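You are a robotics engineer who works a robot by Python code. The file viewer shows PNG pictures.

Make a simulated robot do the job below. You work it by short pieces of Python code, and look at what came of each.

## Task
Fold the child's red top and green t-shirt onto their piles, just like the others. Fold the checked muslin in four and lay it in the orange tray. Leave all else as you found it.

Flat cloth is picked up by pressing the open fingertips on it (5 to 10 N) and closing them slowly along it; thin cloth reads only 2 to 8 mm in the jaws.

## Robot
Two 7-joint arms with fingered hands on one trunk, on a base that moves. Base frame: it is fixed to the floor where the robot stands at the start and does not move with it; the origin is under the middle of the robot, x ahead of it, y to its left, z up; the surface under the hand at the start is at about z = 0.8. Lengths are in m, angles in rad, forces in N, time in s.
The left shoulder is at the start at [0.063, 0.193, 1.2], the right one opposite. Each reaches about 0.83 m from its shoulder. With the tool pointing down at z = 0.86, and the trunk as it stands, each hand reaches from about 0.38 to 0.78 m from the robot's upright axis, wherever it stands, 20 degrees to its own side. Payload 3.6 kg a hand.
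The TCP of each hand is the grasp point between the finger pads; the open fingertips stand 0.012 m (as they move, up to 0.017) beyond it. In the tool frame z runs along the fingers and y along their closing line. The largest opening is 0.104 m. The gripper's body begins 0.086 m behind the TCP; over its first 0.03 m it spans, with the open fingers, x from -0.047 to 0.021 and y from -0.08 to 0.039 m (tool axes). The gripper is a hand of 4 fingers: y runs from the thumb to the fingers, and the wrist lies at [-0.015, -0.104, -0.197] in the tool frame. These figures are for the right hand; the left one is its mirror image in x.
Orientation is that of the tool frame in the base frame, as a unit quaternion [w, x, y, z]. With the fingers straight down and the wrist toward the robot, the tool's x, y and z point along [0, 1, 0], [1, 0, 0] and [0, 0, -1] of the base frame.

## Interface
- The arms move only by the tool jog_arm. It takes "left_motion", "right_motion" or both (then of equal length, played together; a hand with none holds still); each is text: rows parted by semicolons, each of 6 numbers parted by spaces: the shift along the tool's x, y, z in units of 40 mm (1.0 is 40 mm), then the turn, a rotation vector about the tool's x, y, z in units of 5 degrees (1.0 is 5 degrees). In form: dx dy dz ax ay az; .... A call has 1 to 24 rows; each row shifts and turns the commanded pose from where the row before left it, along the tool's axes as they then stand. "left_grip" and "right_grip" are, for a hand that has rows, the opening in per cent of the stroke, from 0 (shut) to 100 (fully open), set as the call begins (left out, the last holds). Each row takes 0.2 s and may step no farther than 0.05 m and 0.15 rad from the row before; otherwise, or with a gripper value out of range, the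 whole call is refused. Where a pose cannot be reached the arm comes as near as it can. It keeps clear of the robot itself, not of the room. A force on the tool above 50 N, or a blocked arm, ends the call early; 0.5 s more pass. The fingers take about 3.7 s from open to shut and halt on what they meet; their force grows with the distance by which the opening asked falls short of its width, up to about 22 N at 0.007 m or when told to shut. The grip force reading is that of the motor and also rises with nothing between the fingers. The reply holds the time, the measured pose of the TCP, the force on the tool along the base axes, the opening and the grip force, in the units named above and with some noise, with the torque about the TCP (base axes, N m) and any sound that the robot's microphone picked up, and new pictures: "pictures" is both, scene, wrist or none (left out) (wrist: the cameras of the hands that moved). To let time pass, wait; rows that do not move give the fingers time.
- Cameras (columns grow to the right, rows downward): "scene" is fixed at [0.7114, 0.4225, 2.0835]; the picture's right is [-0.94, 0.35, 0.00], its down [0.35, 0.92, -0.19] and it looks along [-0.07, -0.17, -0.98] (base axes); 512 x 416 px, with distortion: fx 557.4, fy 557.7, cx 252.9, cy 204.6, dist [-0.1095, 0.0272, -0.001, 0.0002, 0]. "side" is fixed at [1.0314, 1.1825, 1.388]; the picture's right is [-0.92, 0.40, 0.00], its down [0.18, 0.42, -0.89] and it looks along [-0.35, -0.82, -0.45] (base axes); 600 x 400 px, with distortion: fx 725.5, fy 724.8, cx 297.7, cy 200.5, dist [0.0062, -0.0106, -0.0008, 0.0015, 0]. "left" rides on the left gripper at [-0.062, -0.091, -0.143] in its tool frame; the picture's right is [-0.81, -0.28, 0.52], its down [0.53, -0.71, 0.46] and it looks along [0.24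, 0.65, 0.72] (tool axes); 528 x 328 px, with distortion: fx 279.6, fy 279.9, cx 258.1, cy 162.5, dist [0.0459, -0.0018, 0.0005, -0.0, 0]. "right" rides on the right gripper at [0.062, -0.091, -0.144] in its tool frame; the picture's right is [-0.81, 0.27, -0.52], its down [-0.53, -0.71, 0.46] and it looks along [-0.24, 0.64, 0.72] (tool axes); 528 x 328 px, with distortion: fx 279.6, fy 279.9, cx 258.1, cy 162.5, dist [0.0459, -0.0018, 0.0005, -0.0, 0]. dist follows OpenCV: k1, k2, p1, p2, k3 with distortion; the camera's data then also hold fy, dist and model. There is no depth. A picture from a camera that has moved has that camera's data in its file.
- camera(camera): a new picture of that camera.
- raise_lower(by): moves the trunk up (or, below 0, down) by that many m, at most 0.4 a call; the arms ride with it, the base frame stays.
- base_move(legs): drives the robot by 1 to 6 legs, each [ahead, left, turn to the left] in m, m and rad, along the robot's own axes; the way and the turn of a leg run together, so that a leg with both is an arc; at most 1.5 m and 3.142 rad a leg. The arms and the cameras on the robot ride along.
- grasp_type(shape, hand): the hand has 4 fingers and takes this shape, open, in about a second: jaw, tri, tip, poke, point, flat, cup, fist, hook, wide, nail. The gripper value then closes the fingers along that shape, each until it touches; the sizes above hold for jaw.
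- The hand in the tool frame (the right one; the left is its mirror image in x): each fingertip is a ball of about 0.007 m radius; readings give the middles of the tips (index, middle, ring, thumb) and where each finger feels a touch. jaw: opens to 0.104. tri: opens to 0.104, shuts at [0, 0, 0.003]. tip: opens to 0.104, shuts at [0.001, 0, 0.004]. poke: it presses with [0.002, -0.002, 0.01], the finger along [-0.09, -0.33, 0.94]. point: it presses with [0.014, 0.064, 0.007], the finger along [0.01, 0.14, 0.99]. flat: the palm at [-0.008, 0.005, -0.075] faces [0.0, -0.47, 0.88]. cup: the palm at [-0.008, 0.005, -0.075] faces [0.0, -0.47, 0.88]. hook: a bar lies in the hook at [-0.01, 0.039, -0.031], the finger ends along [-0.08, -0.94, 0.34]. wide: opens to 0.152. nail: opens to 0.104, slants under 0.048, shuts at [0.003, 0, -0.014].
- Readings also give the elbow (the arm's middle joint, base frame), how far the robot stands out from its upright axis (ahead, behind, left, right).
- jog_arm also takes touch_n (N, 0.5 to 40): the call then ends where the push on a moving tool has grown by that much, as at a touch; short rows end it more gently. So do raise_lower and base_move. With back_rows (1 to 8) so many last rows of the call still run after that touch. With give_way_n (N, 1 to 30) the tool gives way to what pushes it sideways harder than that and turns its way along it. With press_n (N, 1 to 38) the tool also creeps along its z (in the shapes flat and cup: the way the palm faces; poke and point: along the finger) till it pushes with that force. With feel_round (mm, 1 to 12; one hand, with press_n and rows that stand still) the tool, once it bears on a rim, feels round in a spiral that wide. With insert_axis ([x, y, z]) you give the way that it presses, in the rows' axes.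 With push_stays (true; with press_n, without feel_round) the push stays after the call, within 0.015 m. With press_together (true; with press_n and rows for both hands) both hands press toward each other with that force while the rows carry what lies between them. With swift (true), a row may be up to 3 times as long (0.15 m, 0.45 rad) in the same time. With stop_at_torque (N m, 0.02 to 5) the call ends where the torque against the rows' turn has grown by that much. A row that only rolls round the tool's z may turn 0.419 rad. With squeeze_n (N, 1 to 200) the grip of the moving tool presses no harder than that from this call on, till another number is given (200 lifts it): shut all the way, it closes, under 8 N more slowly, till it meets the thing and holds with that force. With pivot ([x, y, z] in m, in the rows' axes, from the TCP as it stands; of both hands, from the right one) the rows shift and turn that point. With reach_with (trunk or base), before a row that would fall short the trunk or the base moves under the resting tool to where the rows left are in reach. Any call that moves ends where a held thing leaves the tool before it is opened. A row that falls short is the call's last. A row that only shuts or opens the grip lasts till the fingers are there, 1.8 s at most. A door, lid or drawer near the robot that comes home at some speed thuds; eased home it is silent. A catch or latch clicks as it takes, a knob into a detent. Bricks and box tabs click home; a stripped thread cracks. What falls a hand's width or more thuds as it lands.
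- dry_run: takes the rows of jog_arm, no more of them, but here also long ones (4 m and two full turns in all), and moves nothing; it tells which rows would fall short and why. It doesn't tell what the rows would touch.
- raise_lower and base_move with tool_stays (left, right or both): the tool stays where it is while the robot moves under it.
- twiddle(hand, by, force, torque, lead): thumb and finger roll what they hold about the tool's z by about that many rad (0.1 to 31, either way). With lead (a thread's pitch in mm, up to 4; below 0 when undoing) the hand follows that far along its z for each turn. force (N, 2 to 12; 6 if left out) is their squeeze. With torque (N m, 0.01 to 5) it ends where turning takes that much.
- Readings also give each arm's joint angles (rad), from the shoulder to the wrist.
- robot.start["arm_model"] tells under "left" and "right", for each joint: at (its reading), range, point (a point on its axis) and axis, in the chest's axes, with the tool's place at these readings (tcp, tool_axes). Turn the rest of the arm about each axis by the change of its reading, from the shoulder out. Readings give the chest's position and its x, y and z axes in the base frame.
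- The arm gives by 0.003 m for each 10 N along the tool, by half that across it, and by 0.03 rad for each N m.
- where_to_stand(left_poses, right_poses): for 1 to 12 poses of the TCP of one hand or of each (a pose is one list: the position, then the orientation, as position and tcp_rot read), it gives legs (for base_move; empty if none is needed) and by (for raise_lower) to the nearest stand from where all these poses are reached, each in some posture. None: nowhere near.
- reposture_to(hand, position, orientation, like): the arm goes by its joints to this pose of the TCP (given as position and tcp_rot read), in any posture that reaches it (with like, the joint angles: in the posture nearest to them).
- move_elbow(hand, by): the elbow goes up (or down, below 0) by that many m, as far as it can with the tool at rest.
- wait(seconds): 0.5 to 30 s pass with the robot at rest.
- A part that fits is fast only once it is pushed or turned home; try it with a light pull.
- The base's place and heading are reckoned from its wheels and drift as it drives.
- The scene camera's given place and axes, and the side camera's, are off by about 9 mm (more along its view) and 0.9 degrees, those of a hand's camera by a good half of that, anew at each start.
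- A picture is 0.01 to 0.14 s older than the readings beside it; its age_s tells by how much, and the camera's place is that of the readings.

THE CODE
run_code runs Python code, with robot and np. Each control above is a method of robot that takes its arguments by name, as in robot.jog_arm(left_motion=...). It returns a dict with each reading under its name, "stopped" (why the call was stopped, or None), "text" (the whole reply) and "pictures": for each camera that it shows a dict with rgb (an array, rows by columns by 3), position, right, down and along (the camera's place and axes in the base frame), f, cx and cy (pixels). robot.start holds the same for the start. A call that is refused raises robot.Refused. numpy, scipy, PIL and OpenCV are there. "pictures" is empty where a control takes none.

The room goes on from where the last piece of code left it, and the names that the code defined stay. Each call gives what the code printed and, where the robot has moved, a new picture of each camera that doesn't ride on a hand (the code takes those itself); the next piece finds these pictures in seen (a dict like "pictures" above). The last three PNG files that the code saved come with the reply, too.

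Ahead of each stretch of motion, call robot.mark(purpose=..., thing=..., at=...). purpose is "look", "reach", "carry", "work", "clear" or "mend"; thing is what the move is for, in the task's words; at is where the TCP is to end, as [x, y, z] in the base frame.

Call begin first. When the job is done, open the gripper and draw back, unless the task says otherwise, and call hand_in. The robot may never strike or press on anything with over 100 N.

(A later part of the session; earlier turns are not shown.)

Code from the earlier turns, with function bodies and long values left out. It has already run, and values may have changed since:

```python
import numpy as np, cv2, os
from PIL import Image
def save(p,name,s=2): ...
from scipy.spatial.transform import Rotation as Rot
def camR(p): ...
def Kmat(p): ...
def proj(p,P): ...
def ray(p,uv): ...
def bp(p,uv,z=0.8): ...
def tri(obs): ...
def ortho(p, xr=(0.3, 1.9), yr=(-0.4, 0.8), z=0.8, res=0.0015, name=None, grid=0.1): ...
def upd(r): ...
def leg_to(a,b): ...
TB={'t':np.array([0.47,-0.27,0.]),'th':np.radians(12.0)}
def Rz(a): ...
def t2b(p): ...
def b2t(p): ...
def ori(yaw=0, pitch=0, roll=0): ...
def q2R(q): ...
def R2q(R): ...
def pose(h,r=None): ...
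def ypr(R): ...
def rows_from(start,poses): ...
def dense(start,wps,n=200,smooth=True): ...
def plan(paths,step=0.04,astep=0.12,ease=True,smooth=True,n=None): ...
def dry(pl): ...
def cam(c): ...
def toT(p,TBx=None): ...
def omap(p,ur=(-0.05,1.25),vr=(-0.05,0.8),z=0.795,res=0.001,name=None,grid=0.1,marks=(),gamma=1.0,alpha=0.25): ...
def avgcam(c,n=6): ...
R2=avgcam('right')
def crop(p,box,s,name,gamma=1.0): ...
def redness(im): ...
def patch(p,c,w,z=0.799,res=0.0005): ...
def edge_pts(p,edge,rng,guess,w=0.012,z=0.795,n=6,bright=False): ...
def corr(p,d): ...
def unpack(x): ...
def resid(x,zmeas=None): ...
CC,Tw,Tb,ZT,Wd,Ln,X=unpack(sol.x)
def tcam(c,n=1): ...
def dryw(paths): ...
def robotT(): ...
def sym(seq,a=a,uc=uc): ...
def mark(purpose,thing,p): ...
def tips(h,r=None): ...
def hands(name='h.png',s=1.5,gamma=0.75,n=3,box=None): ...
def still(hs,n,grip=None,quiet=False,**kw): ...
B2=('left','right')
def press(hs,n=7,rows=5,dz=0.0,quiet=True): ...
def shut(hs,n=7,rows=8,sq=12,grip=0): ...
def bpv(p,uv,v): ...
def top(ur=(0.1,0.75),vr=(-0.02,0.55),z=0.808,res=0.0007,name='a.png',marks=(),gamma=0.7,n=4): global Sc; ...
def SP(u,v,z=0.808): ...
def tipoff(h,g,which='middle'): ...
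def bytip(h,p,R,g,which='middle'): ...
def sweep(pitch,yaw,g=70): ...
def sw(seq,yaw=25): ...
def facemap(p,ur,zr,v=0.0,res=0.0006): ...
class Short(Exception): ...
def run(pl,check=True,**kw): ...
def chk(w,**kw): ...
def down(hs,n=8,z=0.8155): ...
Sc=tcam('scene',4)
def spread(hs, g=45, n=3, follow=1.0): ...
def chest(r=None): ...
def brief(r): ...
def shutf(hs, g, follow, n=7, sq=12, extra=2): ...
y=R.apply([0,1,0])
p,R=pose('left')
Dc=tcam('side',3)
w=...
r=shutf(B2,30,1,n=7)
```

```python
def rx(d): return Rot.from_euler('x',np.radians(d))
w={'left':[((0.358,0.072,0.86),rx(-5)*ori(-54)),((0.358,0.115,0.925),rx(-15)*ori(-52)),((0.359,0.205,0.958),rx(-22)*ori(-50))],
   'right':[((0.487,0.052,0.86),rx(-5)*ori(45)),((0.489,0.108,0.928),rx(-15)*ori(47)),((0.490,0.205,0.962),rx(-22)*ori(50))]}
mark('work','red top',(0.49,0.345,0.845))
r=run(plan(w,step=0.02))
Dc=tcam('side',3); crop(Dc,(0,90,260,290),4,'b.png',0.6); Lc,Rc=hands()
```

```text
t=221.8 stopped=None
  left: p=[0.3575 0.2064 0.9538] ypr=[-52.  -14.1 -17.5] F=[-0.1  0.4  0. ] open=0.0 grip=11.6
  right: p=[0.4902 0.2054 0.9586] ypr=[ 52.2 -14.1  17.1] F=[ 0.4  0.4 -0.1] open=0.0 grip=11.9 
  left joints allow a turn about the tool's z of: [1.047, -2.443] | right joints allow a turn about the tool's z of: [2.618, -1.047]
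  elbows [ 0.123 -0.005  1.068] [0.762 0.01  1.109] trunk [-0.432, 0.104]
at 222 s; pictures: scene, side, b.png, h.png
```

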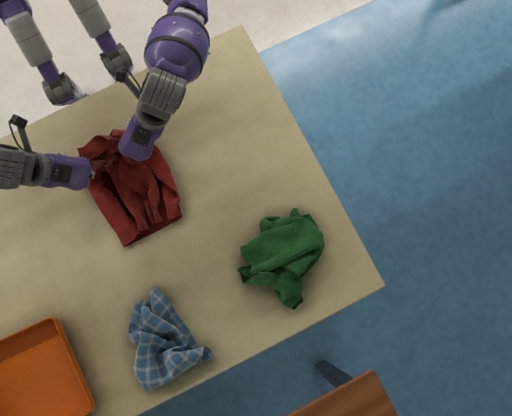

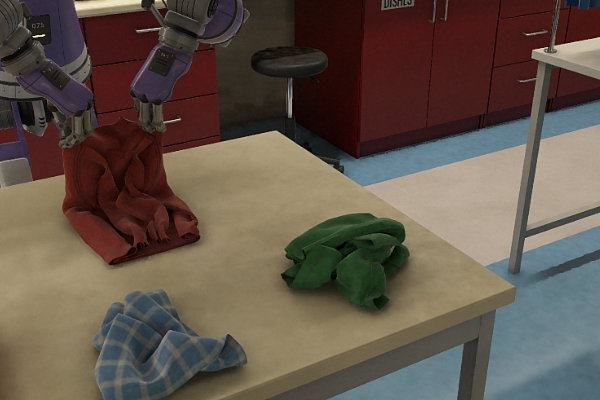

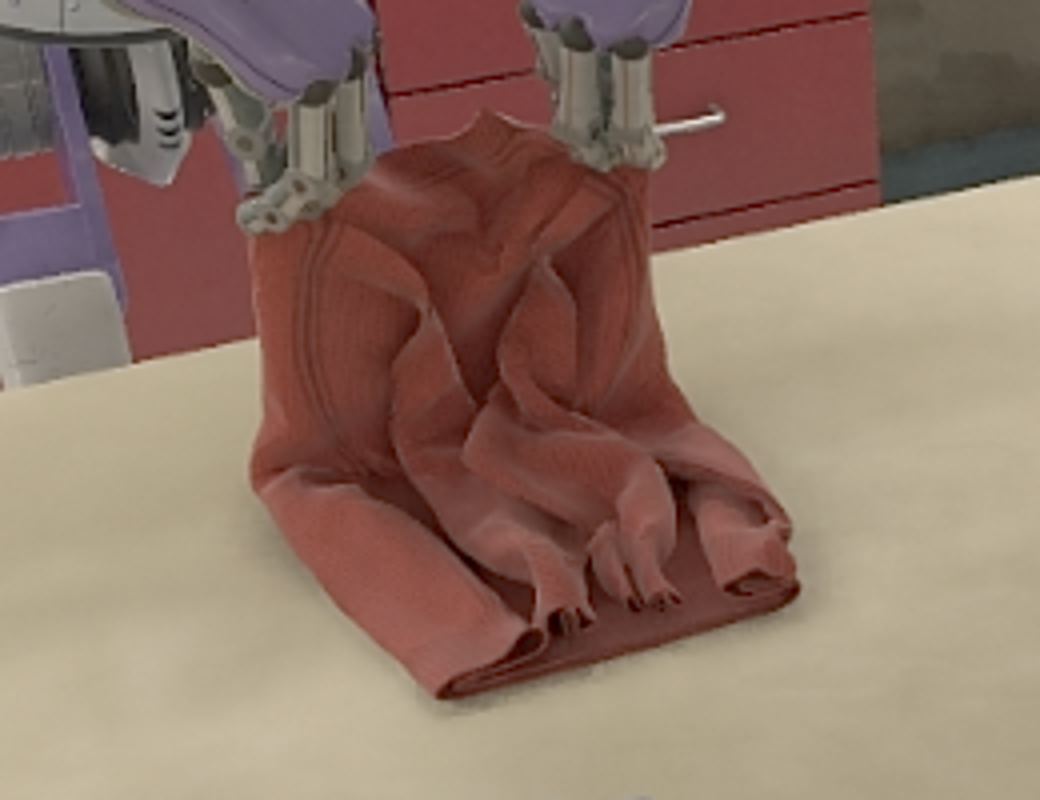

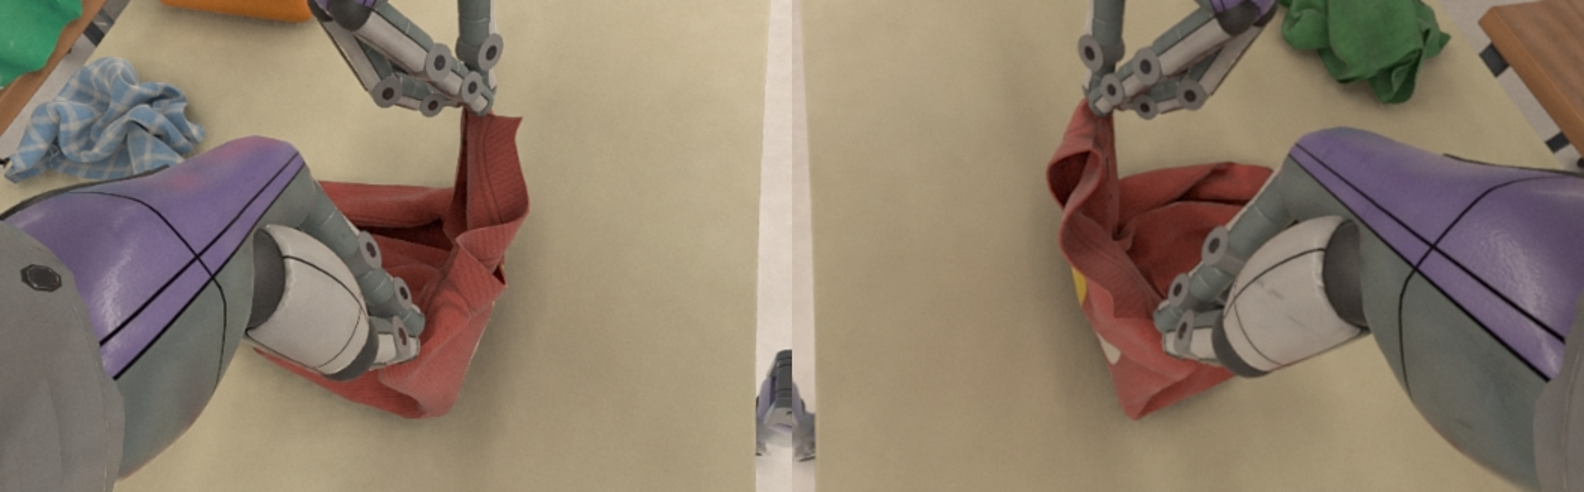

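```python
for th in(35,28,20,10):
    w={'left':[((0.359,0.285,0.93),rx(-(22+th)/2)*ori(-50)),((0.358,0.335,0.878),rx(-th)*ori(-50)),((0.357,0.347,0.846),rx(-th)*ori(-50))],
       'right':[((0.491,0.288,0.933),rx(-(22+th)/2)*ori(50)),((0.492,0.338,0.878),rx(-th)*ori(50)),((0.493,0.35,0.846),rx(-th)*ori(50))]}
    t=chk(w,step=0.018); print(th,t)
    if 'short' not in t: break
r=run(plan(w,step=0.018))
Dc=tcam('side',3); crop(Dc,(0,110,260,290),4,'b.png',0.6); Lc,Rc=hands(); top(ur=(0.25,0.6),vr=(0.12,0.45),res=0.0005,z=0.83);
```

```text
35 left hand would fall short: row 6, 7, 8, 9, 10, 11, 12 (row 6: the arm is stretched; short by 0.009 m and 0.017 rad; no clear posture reaches the last pose from here; it  | right hand would fall short: row 6, 7, 8, 9, 10, 11, 12 (row 6: the arm is stretched; short by 0.004 m and 0.0 rad; no clear posture reaches the last pose from here; it d
28 left hand would fall short: row 7, 8, 9, 10, 11, 12 (row 7: the arm is stretched; short by 0.014 m and 0.017 rad; no clear posture reaches the last pose from here; it doe | right hand would fall short: row 7, 8, 9, 10, 11, 12 (row 7: the arm is stretched; short by 0.008 m and 0.0 rad; the last pose is in reach with the trunk moved by -0.3 m;
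20 left hand would fall short: row 8, 9, 10, 11, 12 (row 8: the arm is stretched; short by 0.009 m and 0.0 rad; the last pose is in reach with the trunk moved by -0.15 m; wi | right hand would fall short: row 9, 10, 11, 12 (row 9: the arm is stretched; short by 0.018 m and 0.0 rad; the last pose is in reach with the trunk moved by -0.1 m; with 
10 left hand would fall short: row 11, 12 (row 11: the arm is stretched; short by 0.006 m and 0.0 rad; the last pose is in reach with the trunk moved by -0.05 m; with reach_ | right hand would fall short: row 12 (row 12: the arm is stretched; short by 0.004 m and 0.0 rad; the last pose is in reach with the trunk moved by -0.15 m; with reach_wit
Traceback (most recent call last):
  File "code68", line 7, in <module>
    r=run(plan(w,step=0.018))
  File "code32", line 7, in run
    if 'fall short' in t: raise Short('\n'.join(l for l in t.split('\n') if 'fingertips at' not in l))
                          ^^^^^^^^^^^^^^^^^^^^^^^^^^^^^^^^^^^^^^^^^^^^^^^^^^^^^^^^^^^^^^^^^^^^^^^^^^^^
Short: left hand would fall short: row 11, 12 (row 11: the arm is stretched; short by 0.006 m and 0.0 rad; the last pose is in reach with the trunk moved by -0.05 m; with reach_with the robot looks for a place from which the rows are in reach)
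right hand would fall short: row 12 (row 12: the arm is stretched; short by 0.004 m and 0.0 rad; the last pose is in reach with the trunk moved by -0.15 m; with reach_with the robot looks for a place from which the rows are in reach)
at 222 s; pictures: scene, side
```

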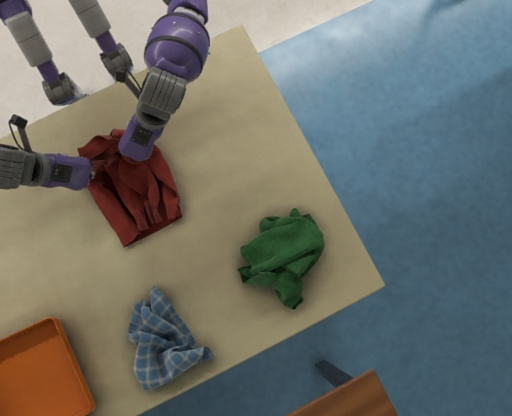

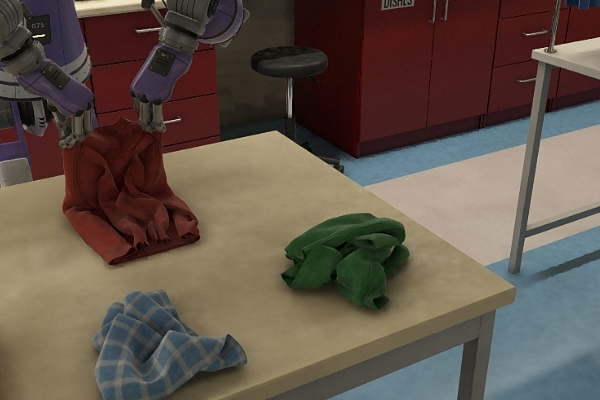

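```python
r=upd(robot.raise_lower(by=-0.15,tool_stays='both')); brief(r); print(chest())
for th in(28,22,16,10):
    w={'left':[((0.359,0.285,0.93),rx(-(22+th)/2)*ori(-50)),((0.358,0.335,0.878),rx(-th)*ori(-50)),((0.357,0.347,0.846),rx(-th)*ori(-50))],
       'right':[((0.491,0.288,0.933),rx(-(22+th)/2)*ori(50)),((0.492,0.338,0.878),rx(-th)*ori(50)),((0.493,0.35,0.846),rx(-th)*ori(50))]}
    t=chk(w,step=0.018); print(th,t[:100])
    if 'short' not in t: break
r=run(plan(w,step=0.018))
Dc=tcam('side',3); crop(Dc,(0,110,260,290),4,'b.png',0.6); Lc,Rc=hands(); top(ur=(0.25,0.6),vr=(0.12,0.45),res=0.0005,z=0.83);
```

```text
t=225.1 stopped=None
  left: p=[0.3577 0.2064 0.9552] ypr=[-51.9 -14.  -17.4] F=[0.  0.2 0. ] open=0.0 grip=11.7
  right: p=[0.4905 0.2061 0.9598] ypr=[ 52.1 -14.1  17.4] F=[ 0.5  0.5 -0.2] open=0.0 grip=12.1
  elbows [0.126 0.047 0.984] [0.761 0.051 1.025] trunk [-0.282, 0.254]
(array([ 0.4281, -0.2493,  1.0655]), np.float64(35.120644085614174), {'left': array([ 0.2352, -0.2381,  1.054 ]), 'right': array([ 0.6202, -0.2277,  1.054 ])})
28 left hand would fall short: row 9, 10, 11 (row 9: the arm is stretched; short by 0.013 m and 0.017 r
22 left hand would fall short: row 11 (row 11: the arm is stretched; short by 0.009 m and 0.0 rad; the 
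16 every row is in reach
t=228.0 stopped=None
  left: p=[0.3573 0.346  0.8438] ypr=[-51.4 -10.5 -12.5] F=[0.  0.  0.3] open=0.0 grip=12.2
  right: p=[0.4934 0.3499 0.8439] ypr=[ 51.1 -10.5  12.3] F=[0.4 0.1 0.1] open=0.0 grip=11.8 
  left joints allow a turn about the tool's z of: [0.175, -1.745] | right joints allow a turn about the tool's z of: [1.745, -0.175]
  elbows [0.202 0.07  1.006] [0.669 0.078 1.009] trunk [-0.282, 0.254]
at 229 s; pictures: scene, side, b.png, h.png, a.png
```

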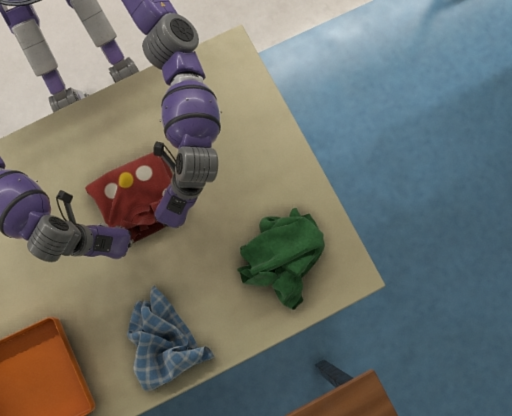

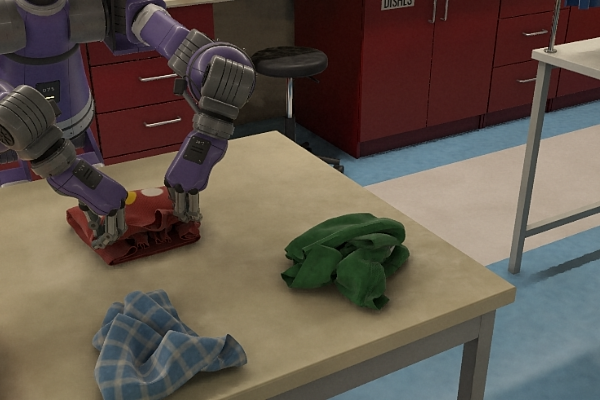

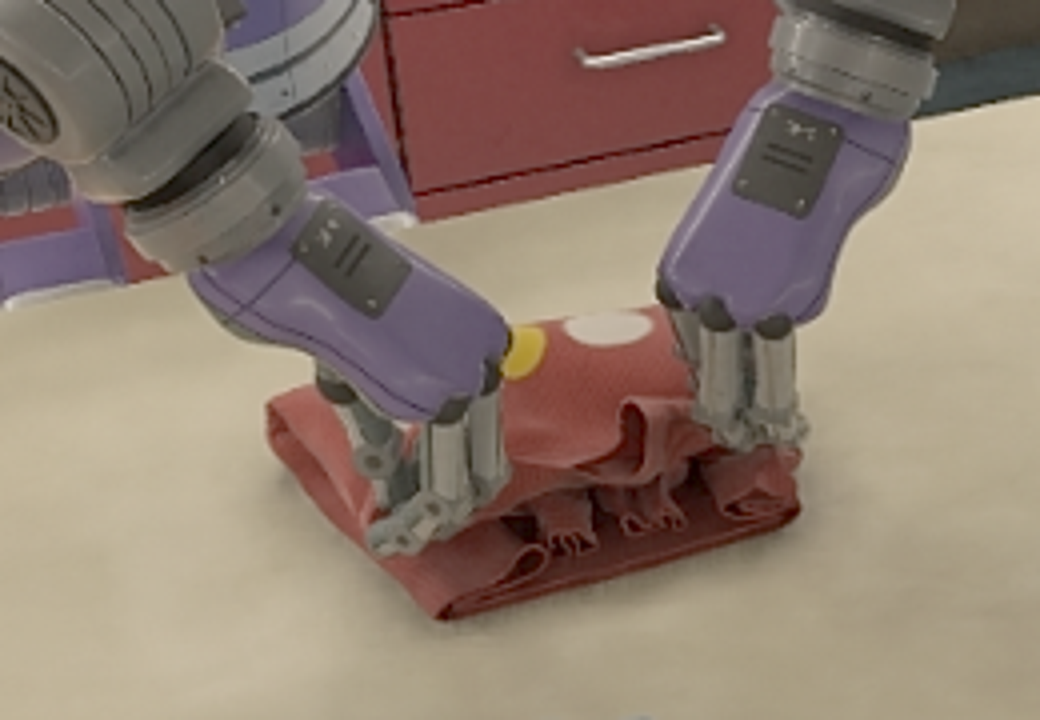

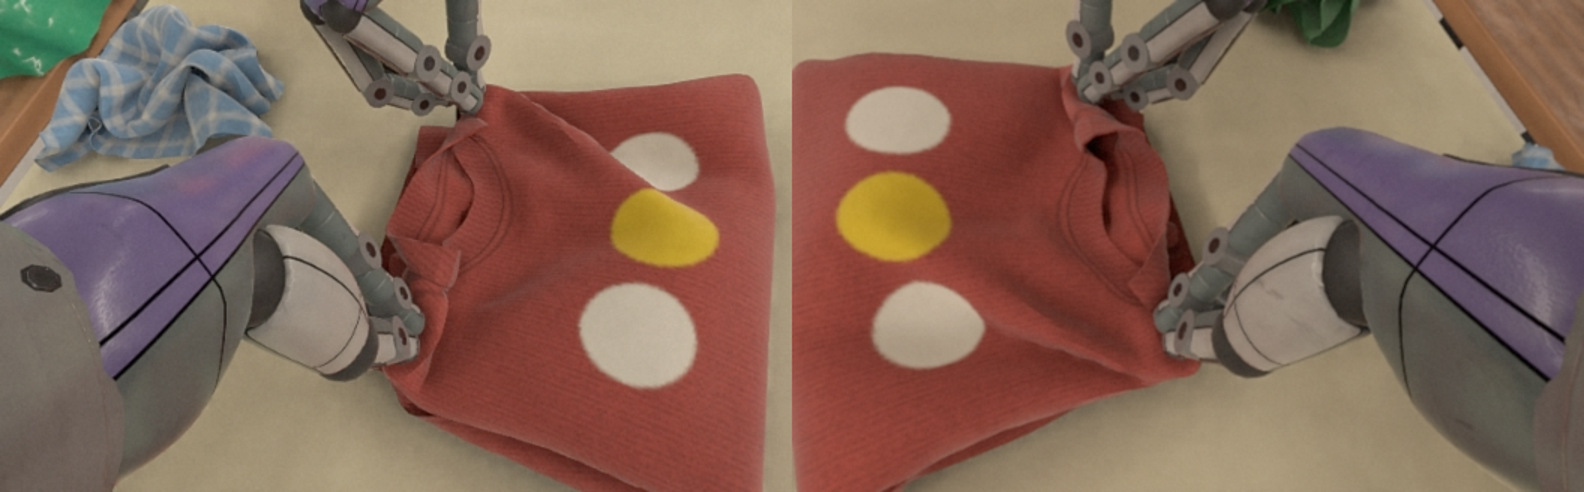

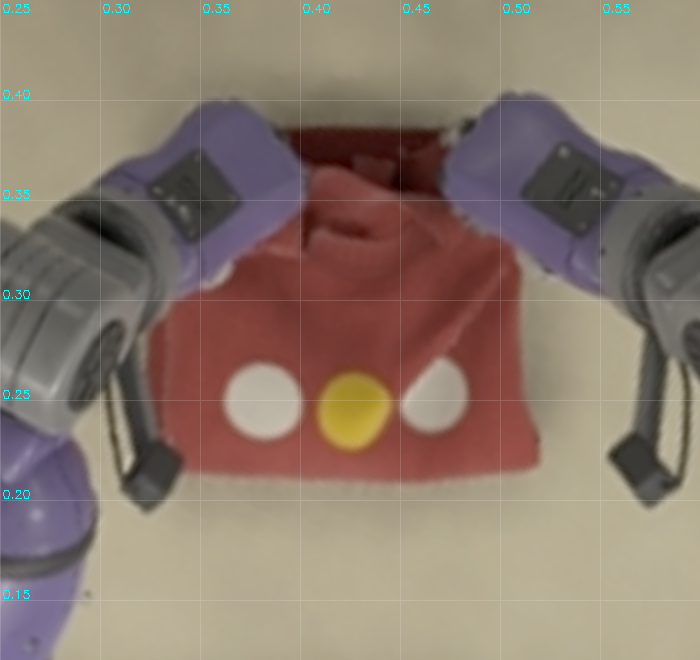

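```python
mark('clear','red top',(0.60,0.30,0.92))
r=still(B2,4,grip=22,quiet=True)
pL,RL=pose('left'); pR,RR=pose('right')
w={'left':[(pL+[-0.004,0.003,0.04],rx(-12)*ori(-52)),((0.25,0.315,0.92),ori(-75,8))],'right':[(pR+[0.004,0.003,0.04],rx(-12)*ori(52)),((0.60,0.315,0.92),ori(75,8))]}
r=run(plan(w,step=0.025),grip={'left':50,'right':50})
Dc=tcam('side',3); crop(Dc,(40,150,220,280),5.5,'b.png',0.6); Lc,Rc=hands(); top(ur=(0.28,0.58),vr=(0.16,0.43),res=0.0004,z=0.83);
```

```text
t=232.9 stopped=None
  left: p=[0.2495 0.3153 0.9195] ypr=[-74.6   7.9   0.2] F=[-0.3  0.1  0.1] open=0.051 grip=0.1
  right: p=[0.5999 0.3142 0.9195] ypr=[75.1  8.1 -0.1] F=[ 0.3  0.6 -0.2] open=0.0497 grip=0.1 
  left joints allow a turn about the tool's z of: [0.524, -3.316] | right joints allow a turn about the tool's z of: [3.491, -0.698]
  elbows [0.089 0.03  0.986] [0.789 0.031 0.996] trunk [-0.282, 0.254]
at 233 s; pictures: scene, side, b.png, h.png, a.png
```

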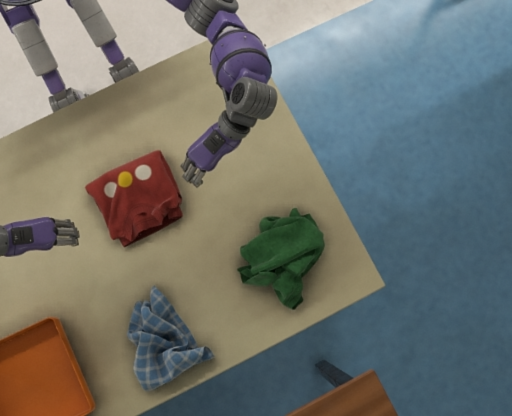

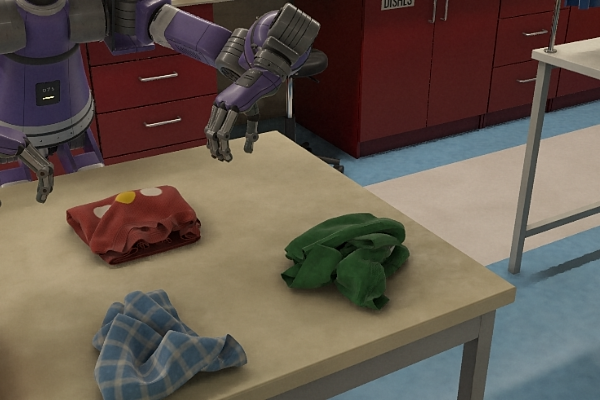

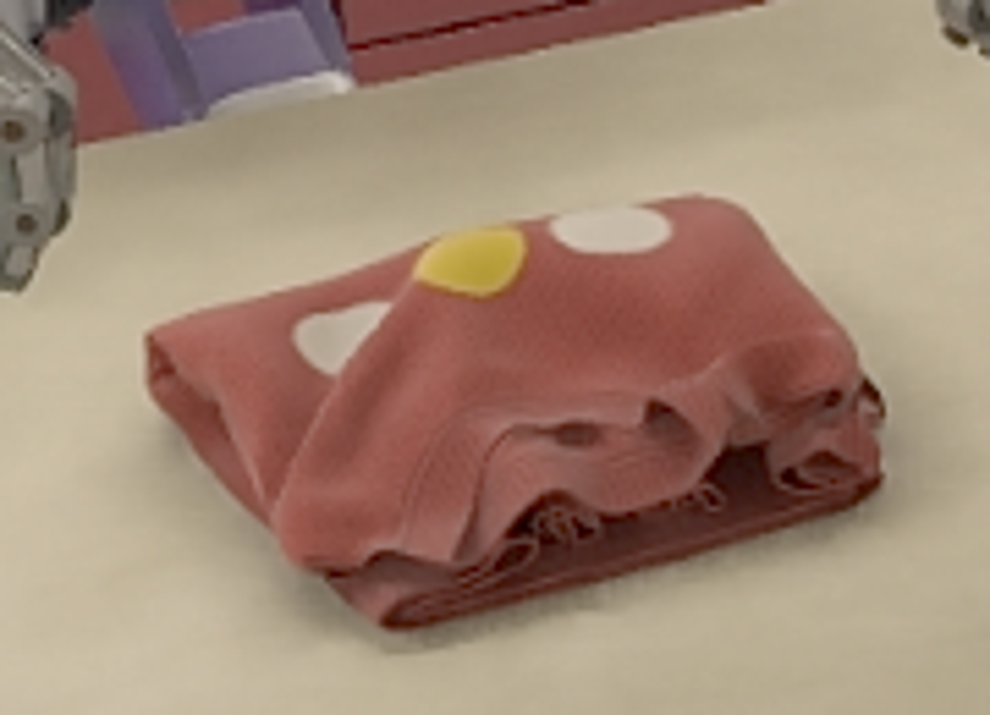

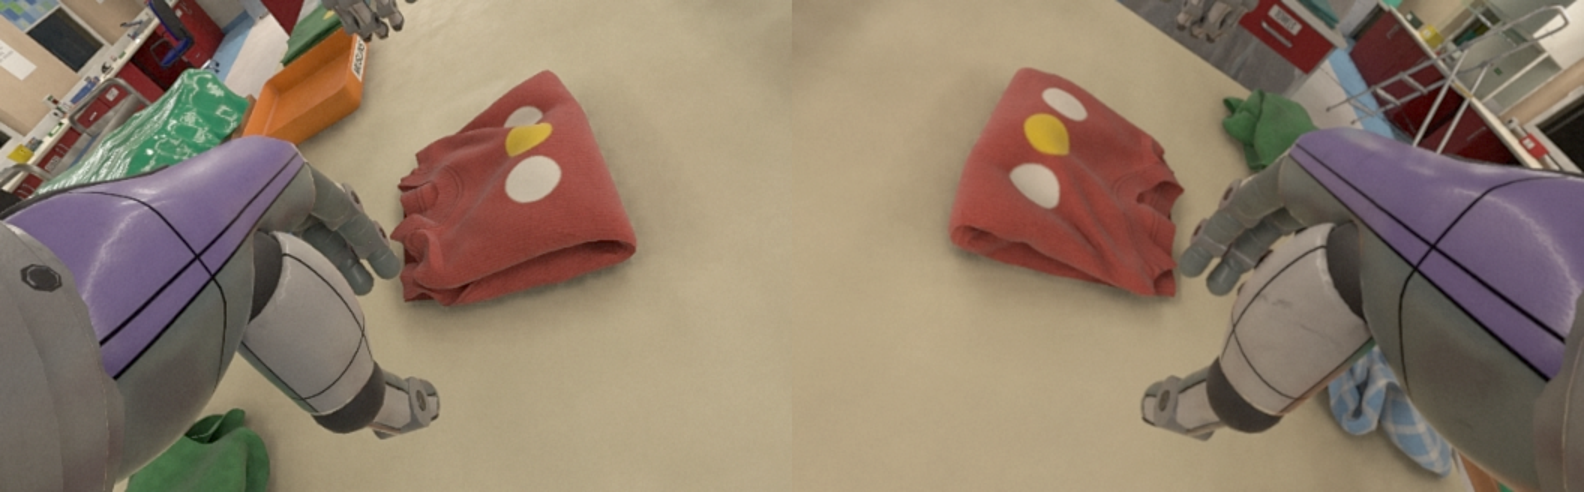

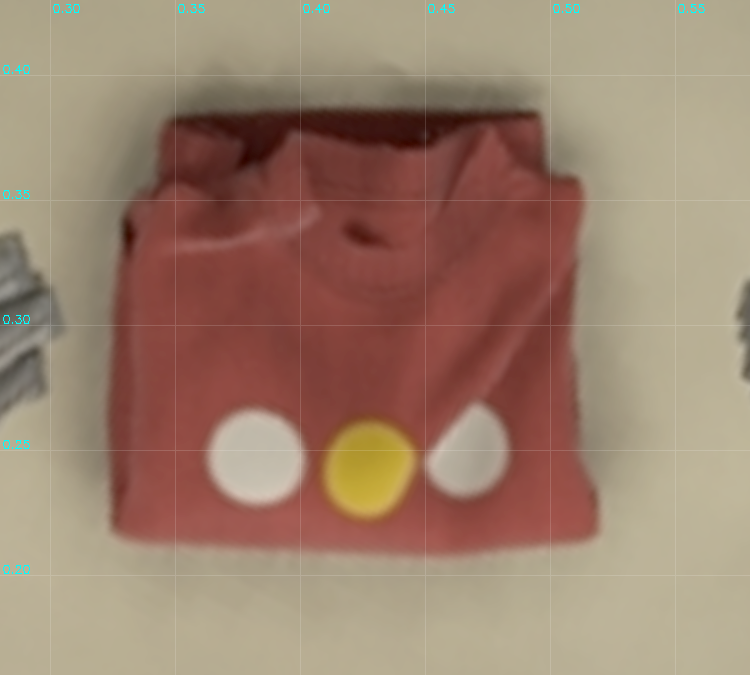

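```python
def blobs(p,kind,box=None,minA=15):
    a=p['rgb'].astype(np.float32); Rr,G,B=a[...,0],a[...,1],a[...,2]
    if kind=='yellow': m=(G>0.65*Rr)&(B<0.42*Rr)&(Rr>90)&(G<Rr)
    elif kind=='white': m=(B>0.8*Rr)&(G>0.86*Rr)&(Rr>110)&(B<1.0*Rr)
    m=m.astype(np.uint8)
    if box: mm=np.zeros_like(m); mm[box[1]:box[3],box[0]:box[2]]=1; m*=mm
    n,lab,st,c=cv2.connectedComponentsWithStats(m); return [(np.round(c[i],1),int(st[i,4])) for i in range(1,n) if st[i,4]>=minA]
print(blobs(Sc,'yellow',(90,150,190,240)),blobs(Dc,'yellow',(60,180,200,260)),blobs(Lc,'yellow',(300,40,450,200)),blobs(Rc,'yellow',(90,40,260,200)))
y=[(p,blobs(p,'yellow',b)[0][0]) for p,b in((Sc,(90,150,190,240)),(Dc,(60,180,200,260)),(Lc,(300,40,450,200)),(Rc,(90,40,260,200)))]
print('yellow',tri(y))
print('white L',tri([SP(0.382,0.247,0.83),(Dc,(150.8,191.3)),(Lc,(355.3,119))]),'white R',tri([SP(0.466,0.249,0.83),(Rc,(162,123.5))]))
R2T=toT(corr(R2,CC['right']),TB)
print('pile yellow',blobs(R2T,'yellow'))
for z in(0.82,0.83,0.84):
    a,b=bp(R2T,(176.5,257),z),bp(R2T,(230,234),z); print(z,np.round(a,3),np.round(b,3),np.linalg.norm(a-b)/2)
omap(R2T,ur=(0.75,1.25),vr=(0.0,0.76),z=0.832,res=0.0008,name='a.png',grid=0.05,gamma=0.7,alpha=0.15);
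```

```text
[(array([124.5, 178.9]), 180)] [(array([125.7, 196.8]), 178)] [(array([350.6,  91.6]), 424)] [(array([169.7,  88.9]), 598)]
yellow (array([0.4256, 0.2477, 0.844 ]), [np.float64(0.0009361975688357745), np.float64(0.0009332367152320621), np.float64(0.001617332047770641), np.float64(0.0013133207960597845)])
white L (array([0.381 , 0.2521, 0.8451]), [np.float64(0.00040364834487678744), np.float64(0.00036363349256580084), np.float64(0.0007227684624693711)]) white R (array([0.4663, 0.25  , 0.8299]), [np.float64(0.0010136473229974499), np.float64(0.0010136473229974904)])
pile yellow [(array([178.6,  43.5]), 233), (array([205. , 243.2]), 449)]
0.82 [1.011 0.094 0.82 ] [1.105 0.115 0.82 ] 0.04822570556757704
0.83 [1.008 0.093 0.83 ] [1.1   0.113 0.83 ] 0.04708587185708907
0.84 [1.004 0.091 0.84 ] [1.094 0.111 0.84 ] 0.04594603814660121
at 233 s; pictures: a.png
```

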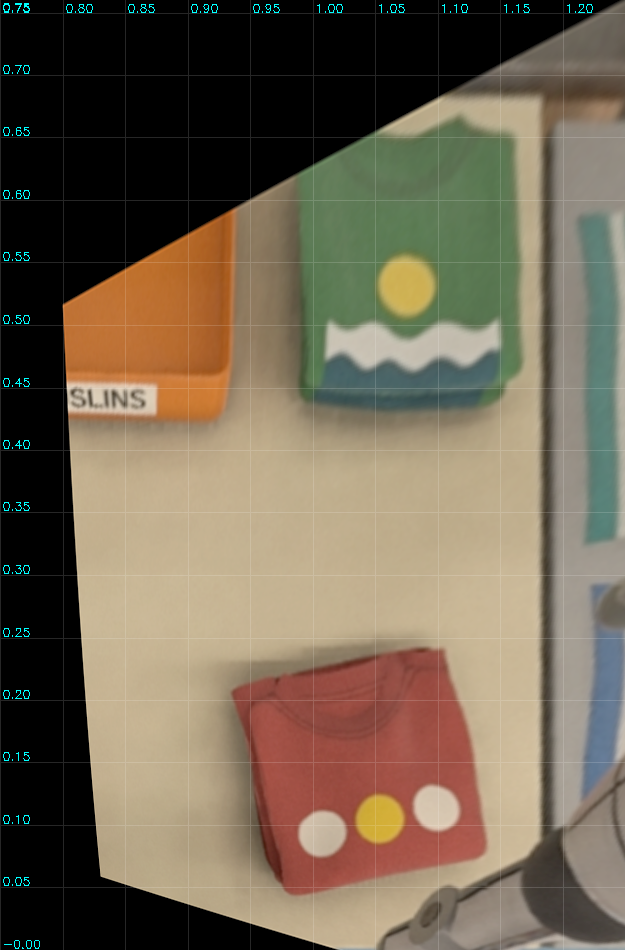

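```python
w={'left':[((0.32,0.312,0.89),ori(-80,3)),((0.337,0.31,0.86),ori(-82,0)),((0.337,0.31,0.828),ori(-82,0))],
   'right':[((0.522,0.312,0.89),ori(80,3)),((0.504,0.312,0.86),ori(82,0)),((0.504,0.312,0.828),ori(82,0))]}
mark('reach','red top',(0.504,0.312,0.815))
r=run(plan(w,step=0.02),grip={'left':32,'right':32})
r=down(B2,n=8,z=0.819); r=shutf(B2,32,1,n=8,sq=14)
Lc,Rc=hands('a.png')
assert min(r['left_grip_force'],r['right_grip_force'])>8
pL,RL=pose('left'); pR,RR=pose('right')
mark('carry','red top',(1.10,0.18,0.86))
r=run(plan({'left':[(pL+[0,0,0.055],RL)],'right':[(pR+[0,0,0.055],RR)]},step=0.012))
Dc=tcam('side',3); crop(Dc,(20,120,240,280),4.5,'b.png',0.6); Lc,Rc=hands()
```

```text
t=235.2 stopped=None
  left: p=[0.3376 0.3093 0.8286] ypr=[-82.1   0.2  -0.3] F=[0.  0.1 0.4] open=0.0311 grip=0.2
  right: p=[0.5036 0.3121 0.8283] ypr=[81.9  0.3  0.1] F=[ 0.   0.  -0.2] open=0.0327 grip=0.2 
  left joints allow a turn about the tool's z of: [0.524, -3.316] | right joints allow a turn about the tool's z of: [3.316, -0.524]
  elbows [0.143 0.044 0.954] [0.728 0.054 0.969] trunk [-0.282, 0.254]
press left p [0.3382 0.309  0.8182] F [-0.3  1.2  7.4] centre of load (tool) [0.005 0.026 0.002] None
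press right p [0.5026 0.3116 0.8177] F [-0.4 -0.6  8.6] centre of load (tool) [0.007 0.028 0.002] None
shut left p [0.3541 0.3112 0.8185] open 0.0 grip 13.9 F [-1.3, 0.9, 7.8] tips [[-0.0097, 0.0035, 0.0041], [0.0122, 0.0037, 0.0032], [0.0281, 0.0, 0.0013], [0.0005, -0.0118, 0.0041]] None 
shut right p [0.4864 0.3149 0.8186] open 0.0 grip 13.7 F [-0.2, 0.2, 8.1] tips [[0.007, 0.004, 0.0037], [-0.0102, 0.004, 0.0035], [-0.0271, 0.0002, 0.0011], [-0.0008, -0.0108, 0.0045]] None 
t=240.6 stopped=None
  left: p=[0.354  0.3118 0.8692] ypr=[-82.1   0.2  -0.3] F=[ 0.1 -0.  -0.3] open=0.0 grip=14.4
  right: p=[0.4865 0.315  0.8694] ypr=[81.9  0.2  0.1] F=[ 0.2  0.4 -0.2] open=0.0 grip=13.8 
  left joints allow a turn about the tool's z of: [0.349, -3.142] | right joints allow a turn about the tool's z of: [3.142, -0.524]
  elbows [0.156 0.054 0.974] [0.714 0.065 0.988] trunk [-0.282, 0.254]
at 241 s; pictures: scene, side, a.png, b.png, h.png
```

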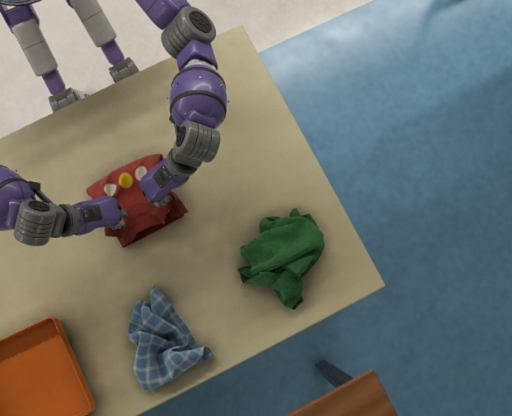

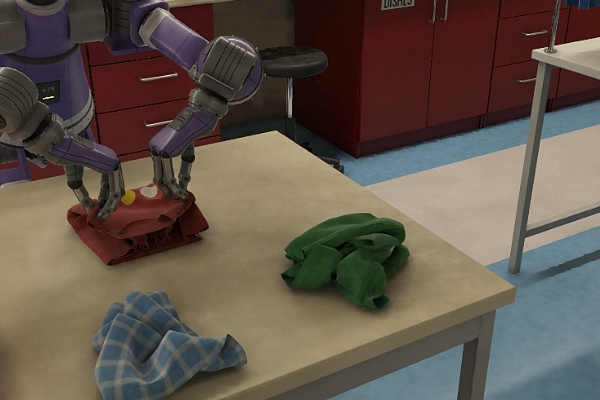

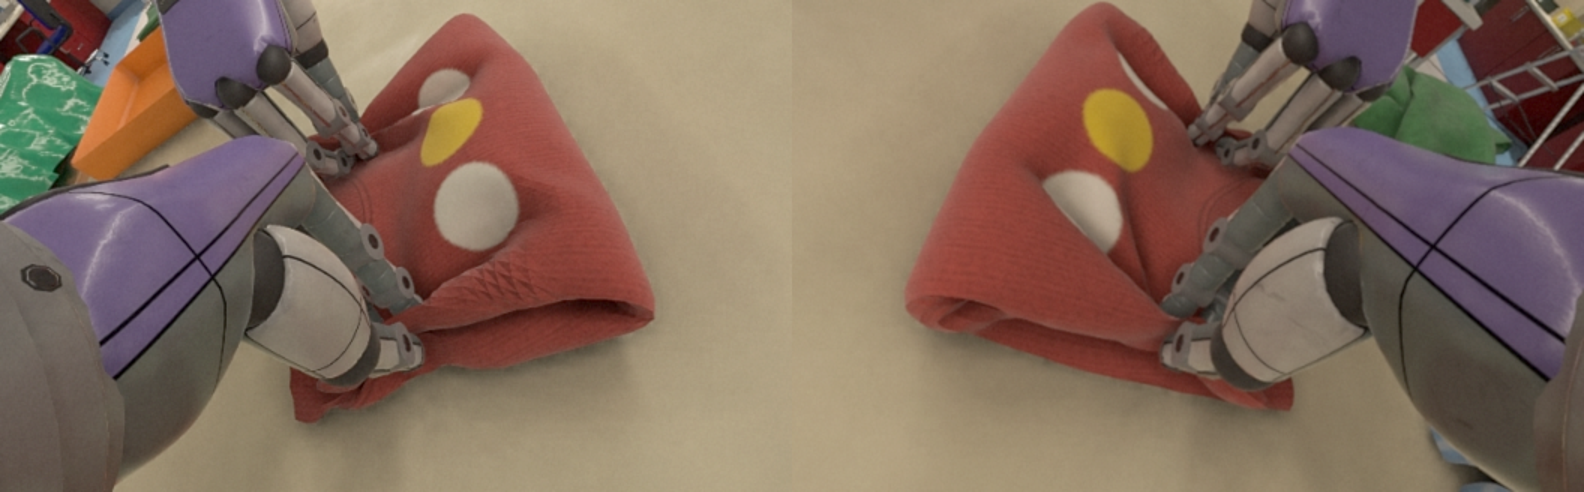

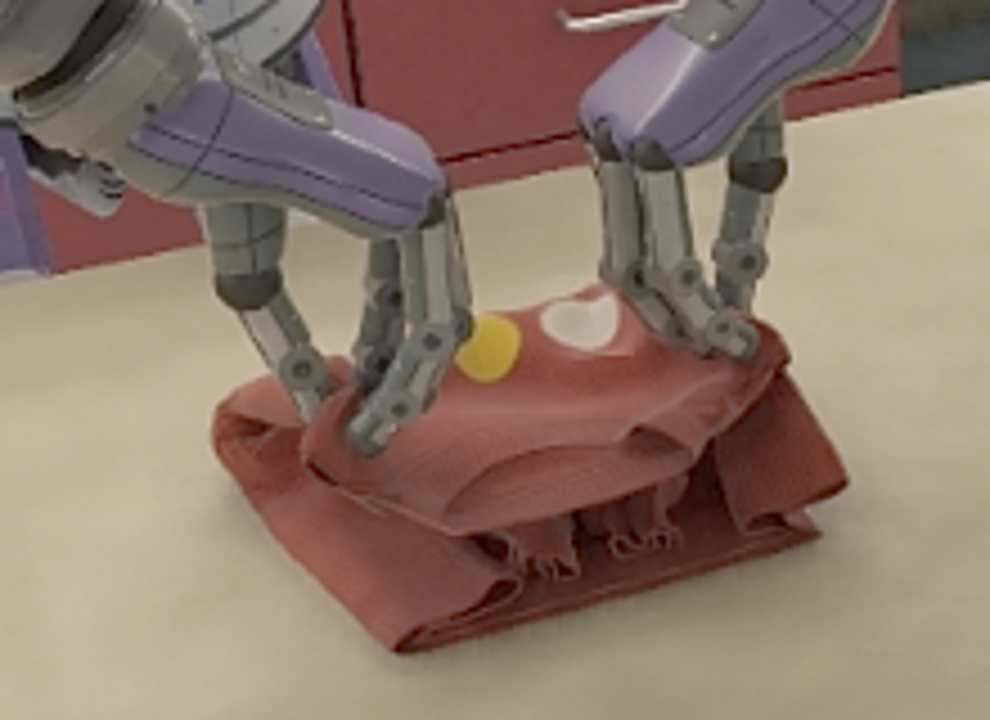

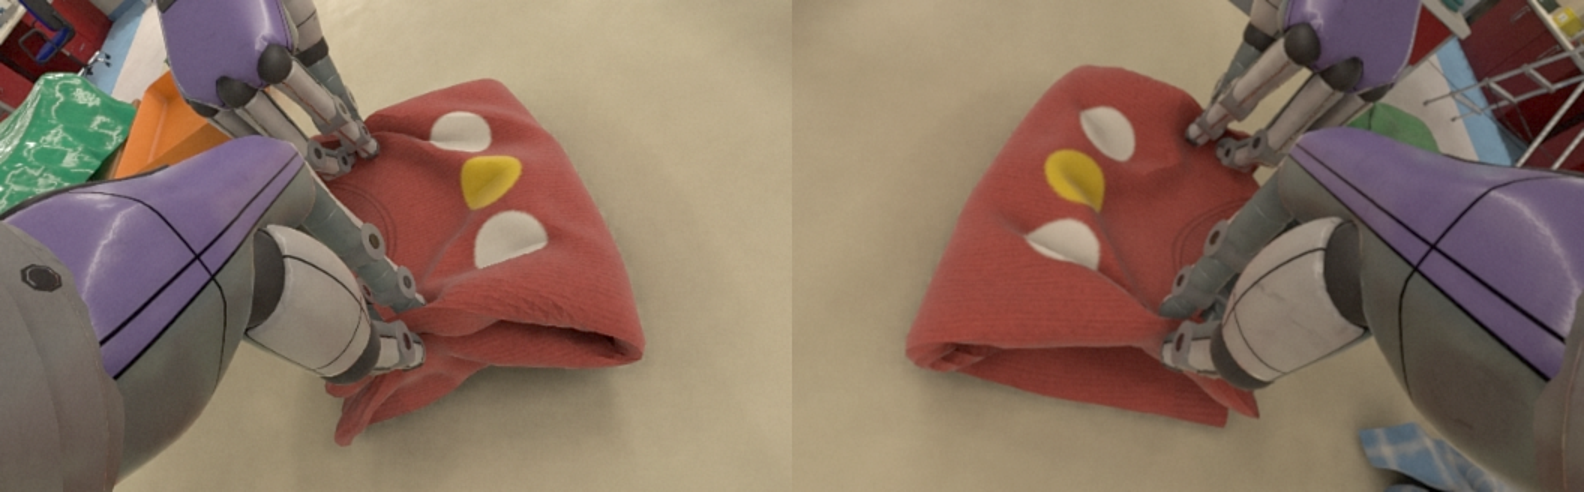

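```python
mark('mend','red top',(0.495,0.314,0.83))
r=run(plan({'left':[((0.352,0.311,0.83),RL)],'right':[((0.490,0.314,0.83),RR)]},step=0.014),quiet=True)
w={'left':[((0.338,0.309,0.833),ori(-82,3))],'right':[((0.503,0.312,0.833),ori(82,3))]}
r=run(plan(w,n=6,ease=False),grip={'left':36,'right':36},quiet=True)
w={'left':[((0.33,0.305,0.865),ori(-82,8)),((0.30,0.30,0.895),ori(-82,10))],'right':[((0.511,0.305,0.865),ori(82,8)),((0.54,0.30,0.895),ori(82,10))]}
r=run(plan(w,step=0.02))
Dc=tcam('side',3); crop(Dc,(40,150,220,280),5.5,'b.png',0.6); Lc,Rc=hands(); top(ur=(0.28,0.58),vr=(0.16,0.43),res=0.0004,z=0.82);
```

```text
t=245.3 stopped=None
  left: p=[0.3001 0.3004 0.8951] ypr=[-82.1  10.1  -0.1] F=[-0.3  0.2  0.2] open=0.0386 grip=0.1
  right: p=[0.5404 0.2994 0.8948] ypr=[82.  10.1 -0.3] F=[0.1 0.4 0.1] open=0.0381 grip=0.0 
  left joints allow a turn about the tool's z of: [0.524, -3.665] | right joints allow a turn about the tool's z of: [3.665, -0.873]
  elbows [0.111 0.034 0.96 ] [0.769 0.036 0.974] trunk [-0.282, 0.254]
at 245 s; pictures: scene, side, b.png, h.png, a.png
```

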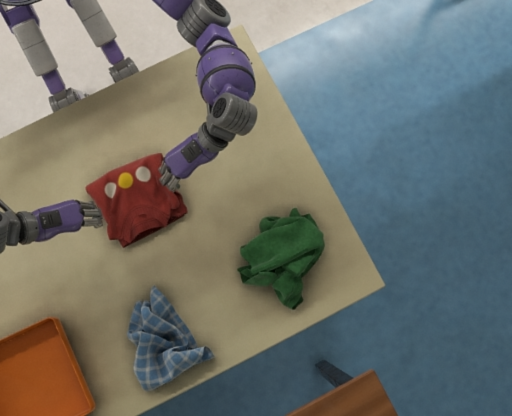

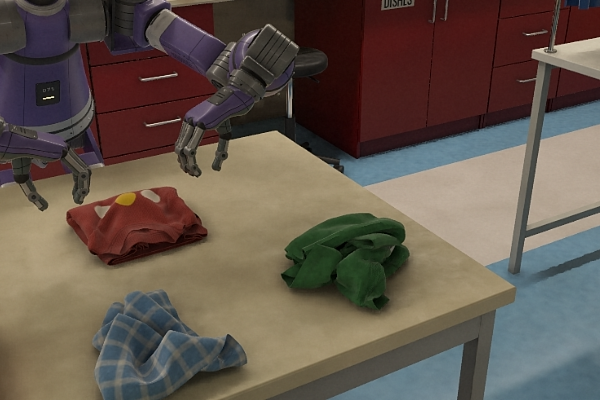

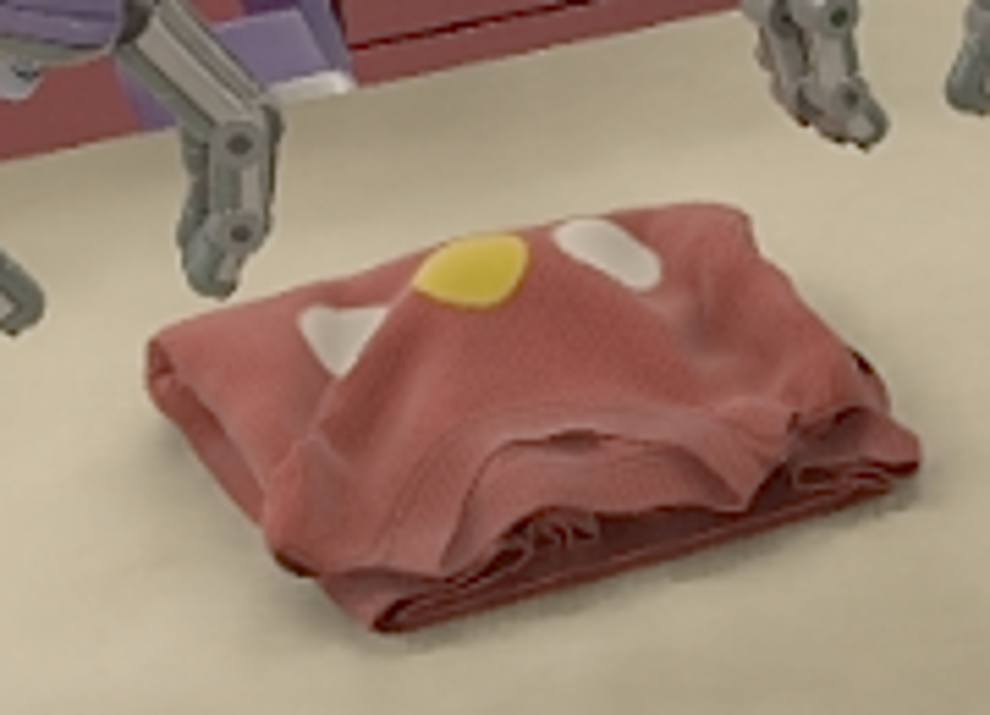

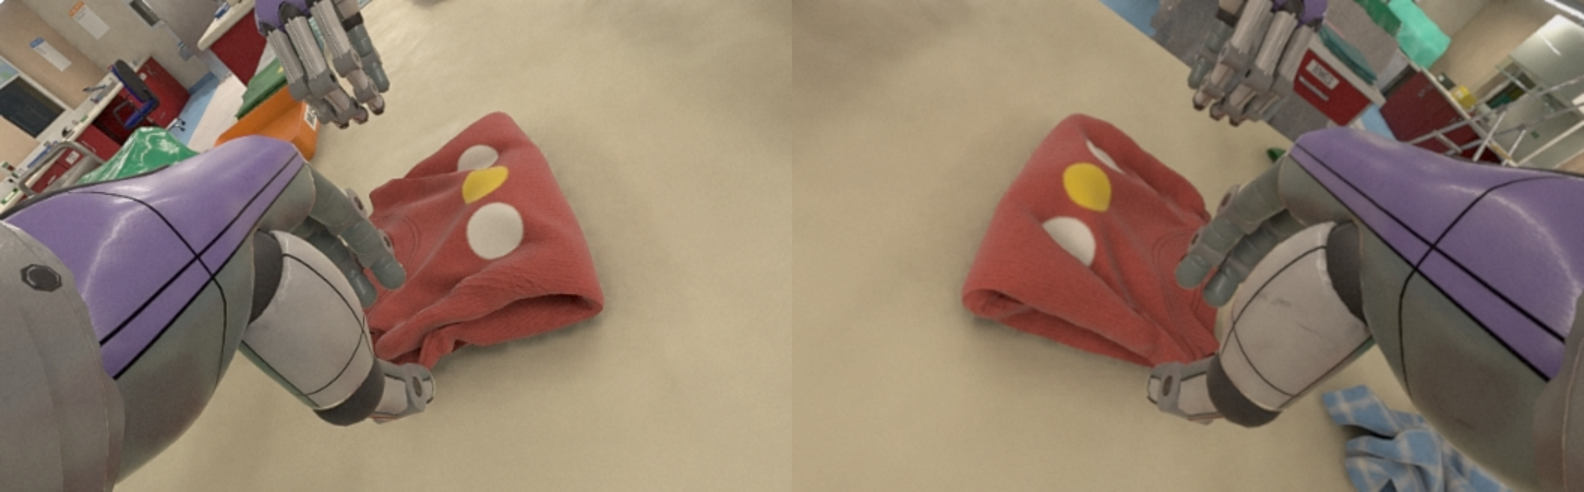

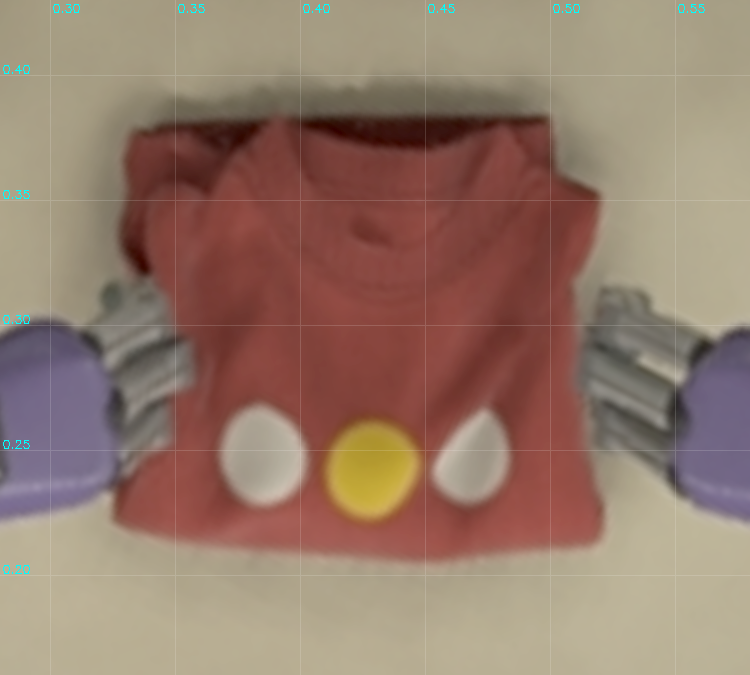

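```python
a1=omap(Lc,ur=(0.28,0.42),vr=(0.19,0.40),z=0.803,res=0.0003,grid=0.02,gamma=0.6,alpha=0.2); a2=omap(Rc,ur=(0.43,0.57),vr=(0.19,0.40),z=0.803,res=0.0003,grid=0.02,gamma=0.6,alpha=0.2)
Image.fromarray(np.concatenate([a1,a2],1)).save('a.png')
```

```text
at 245 s; pictures: a.png
```

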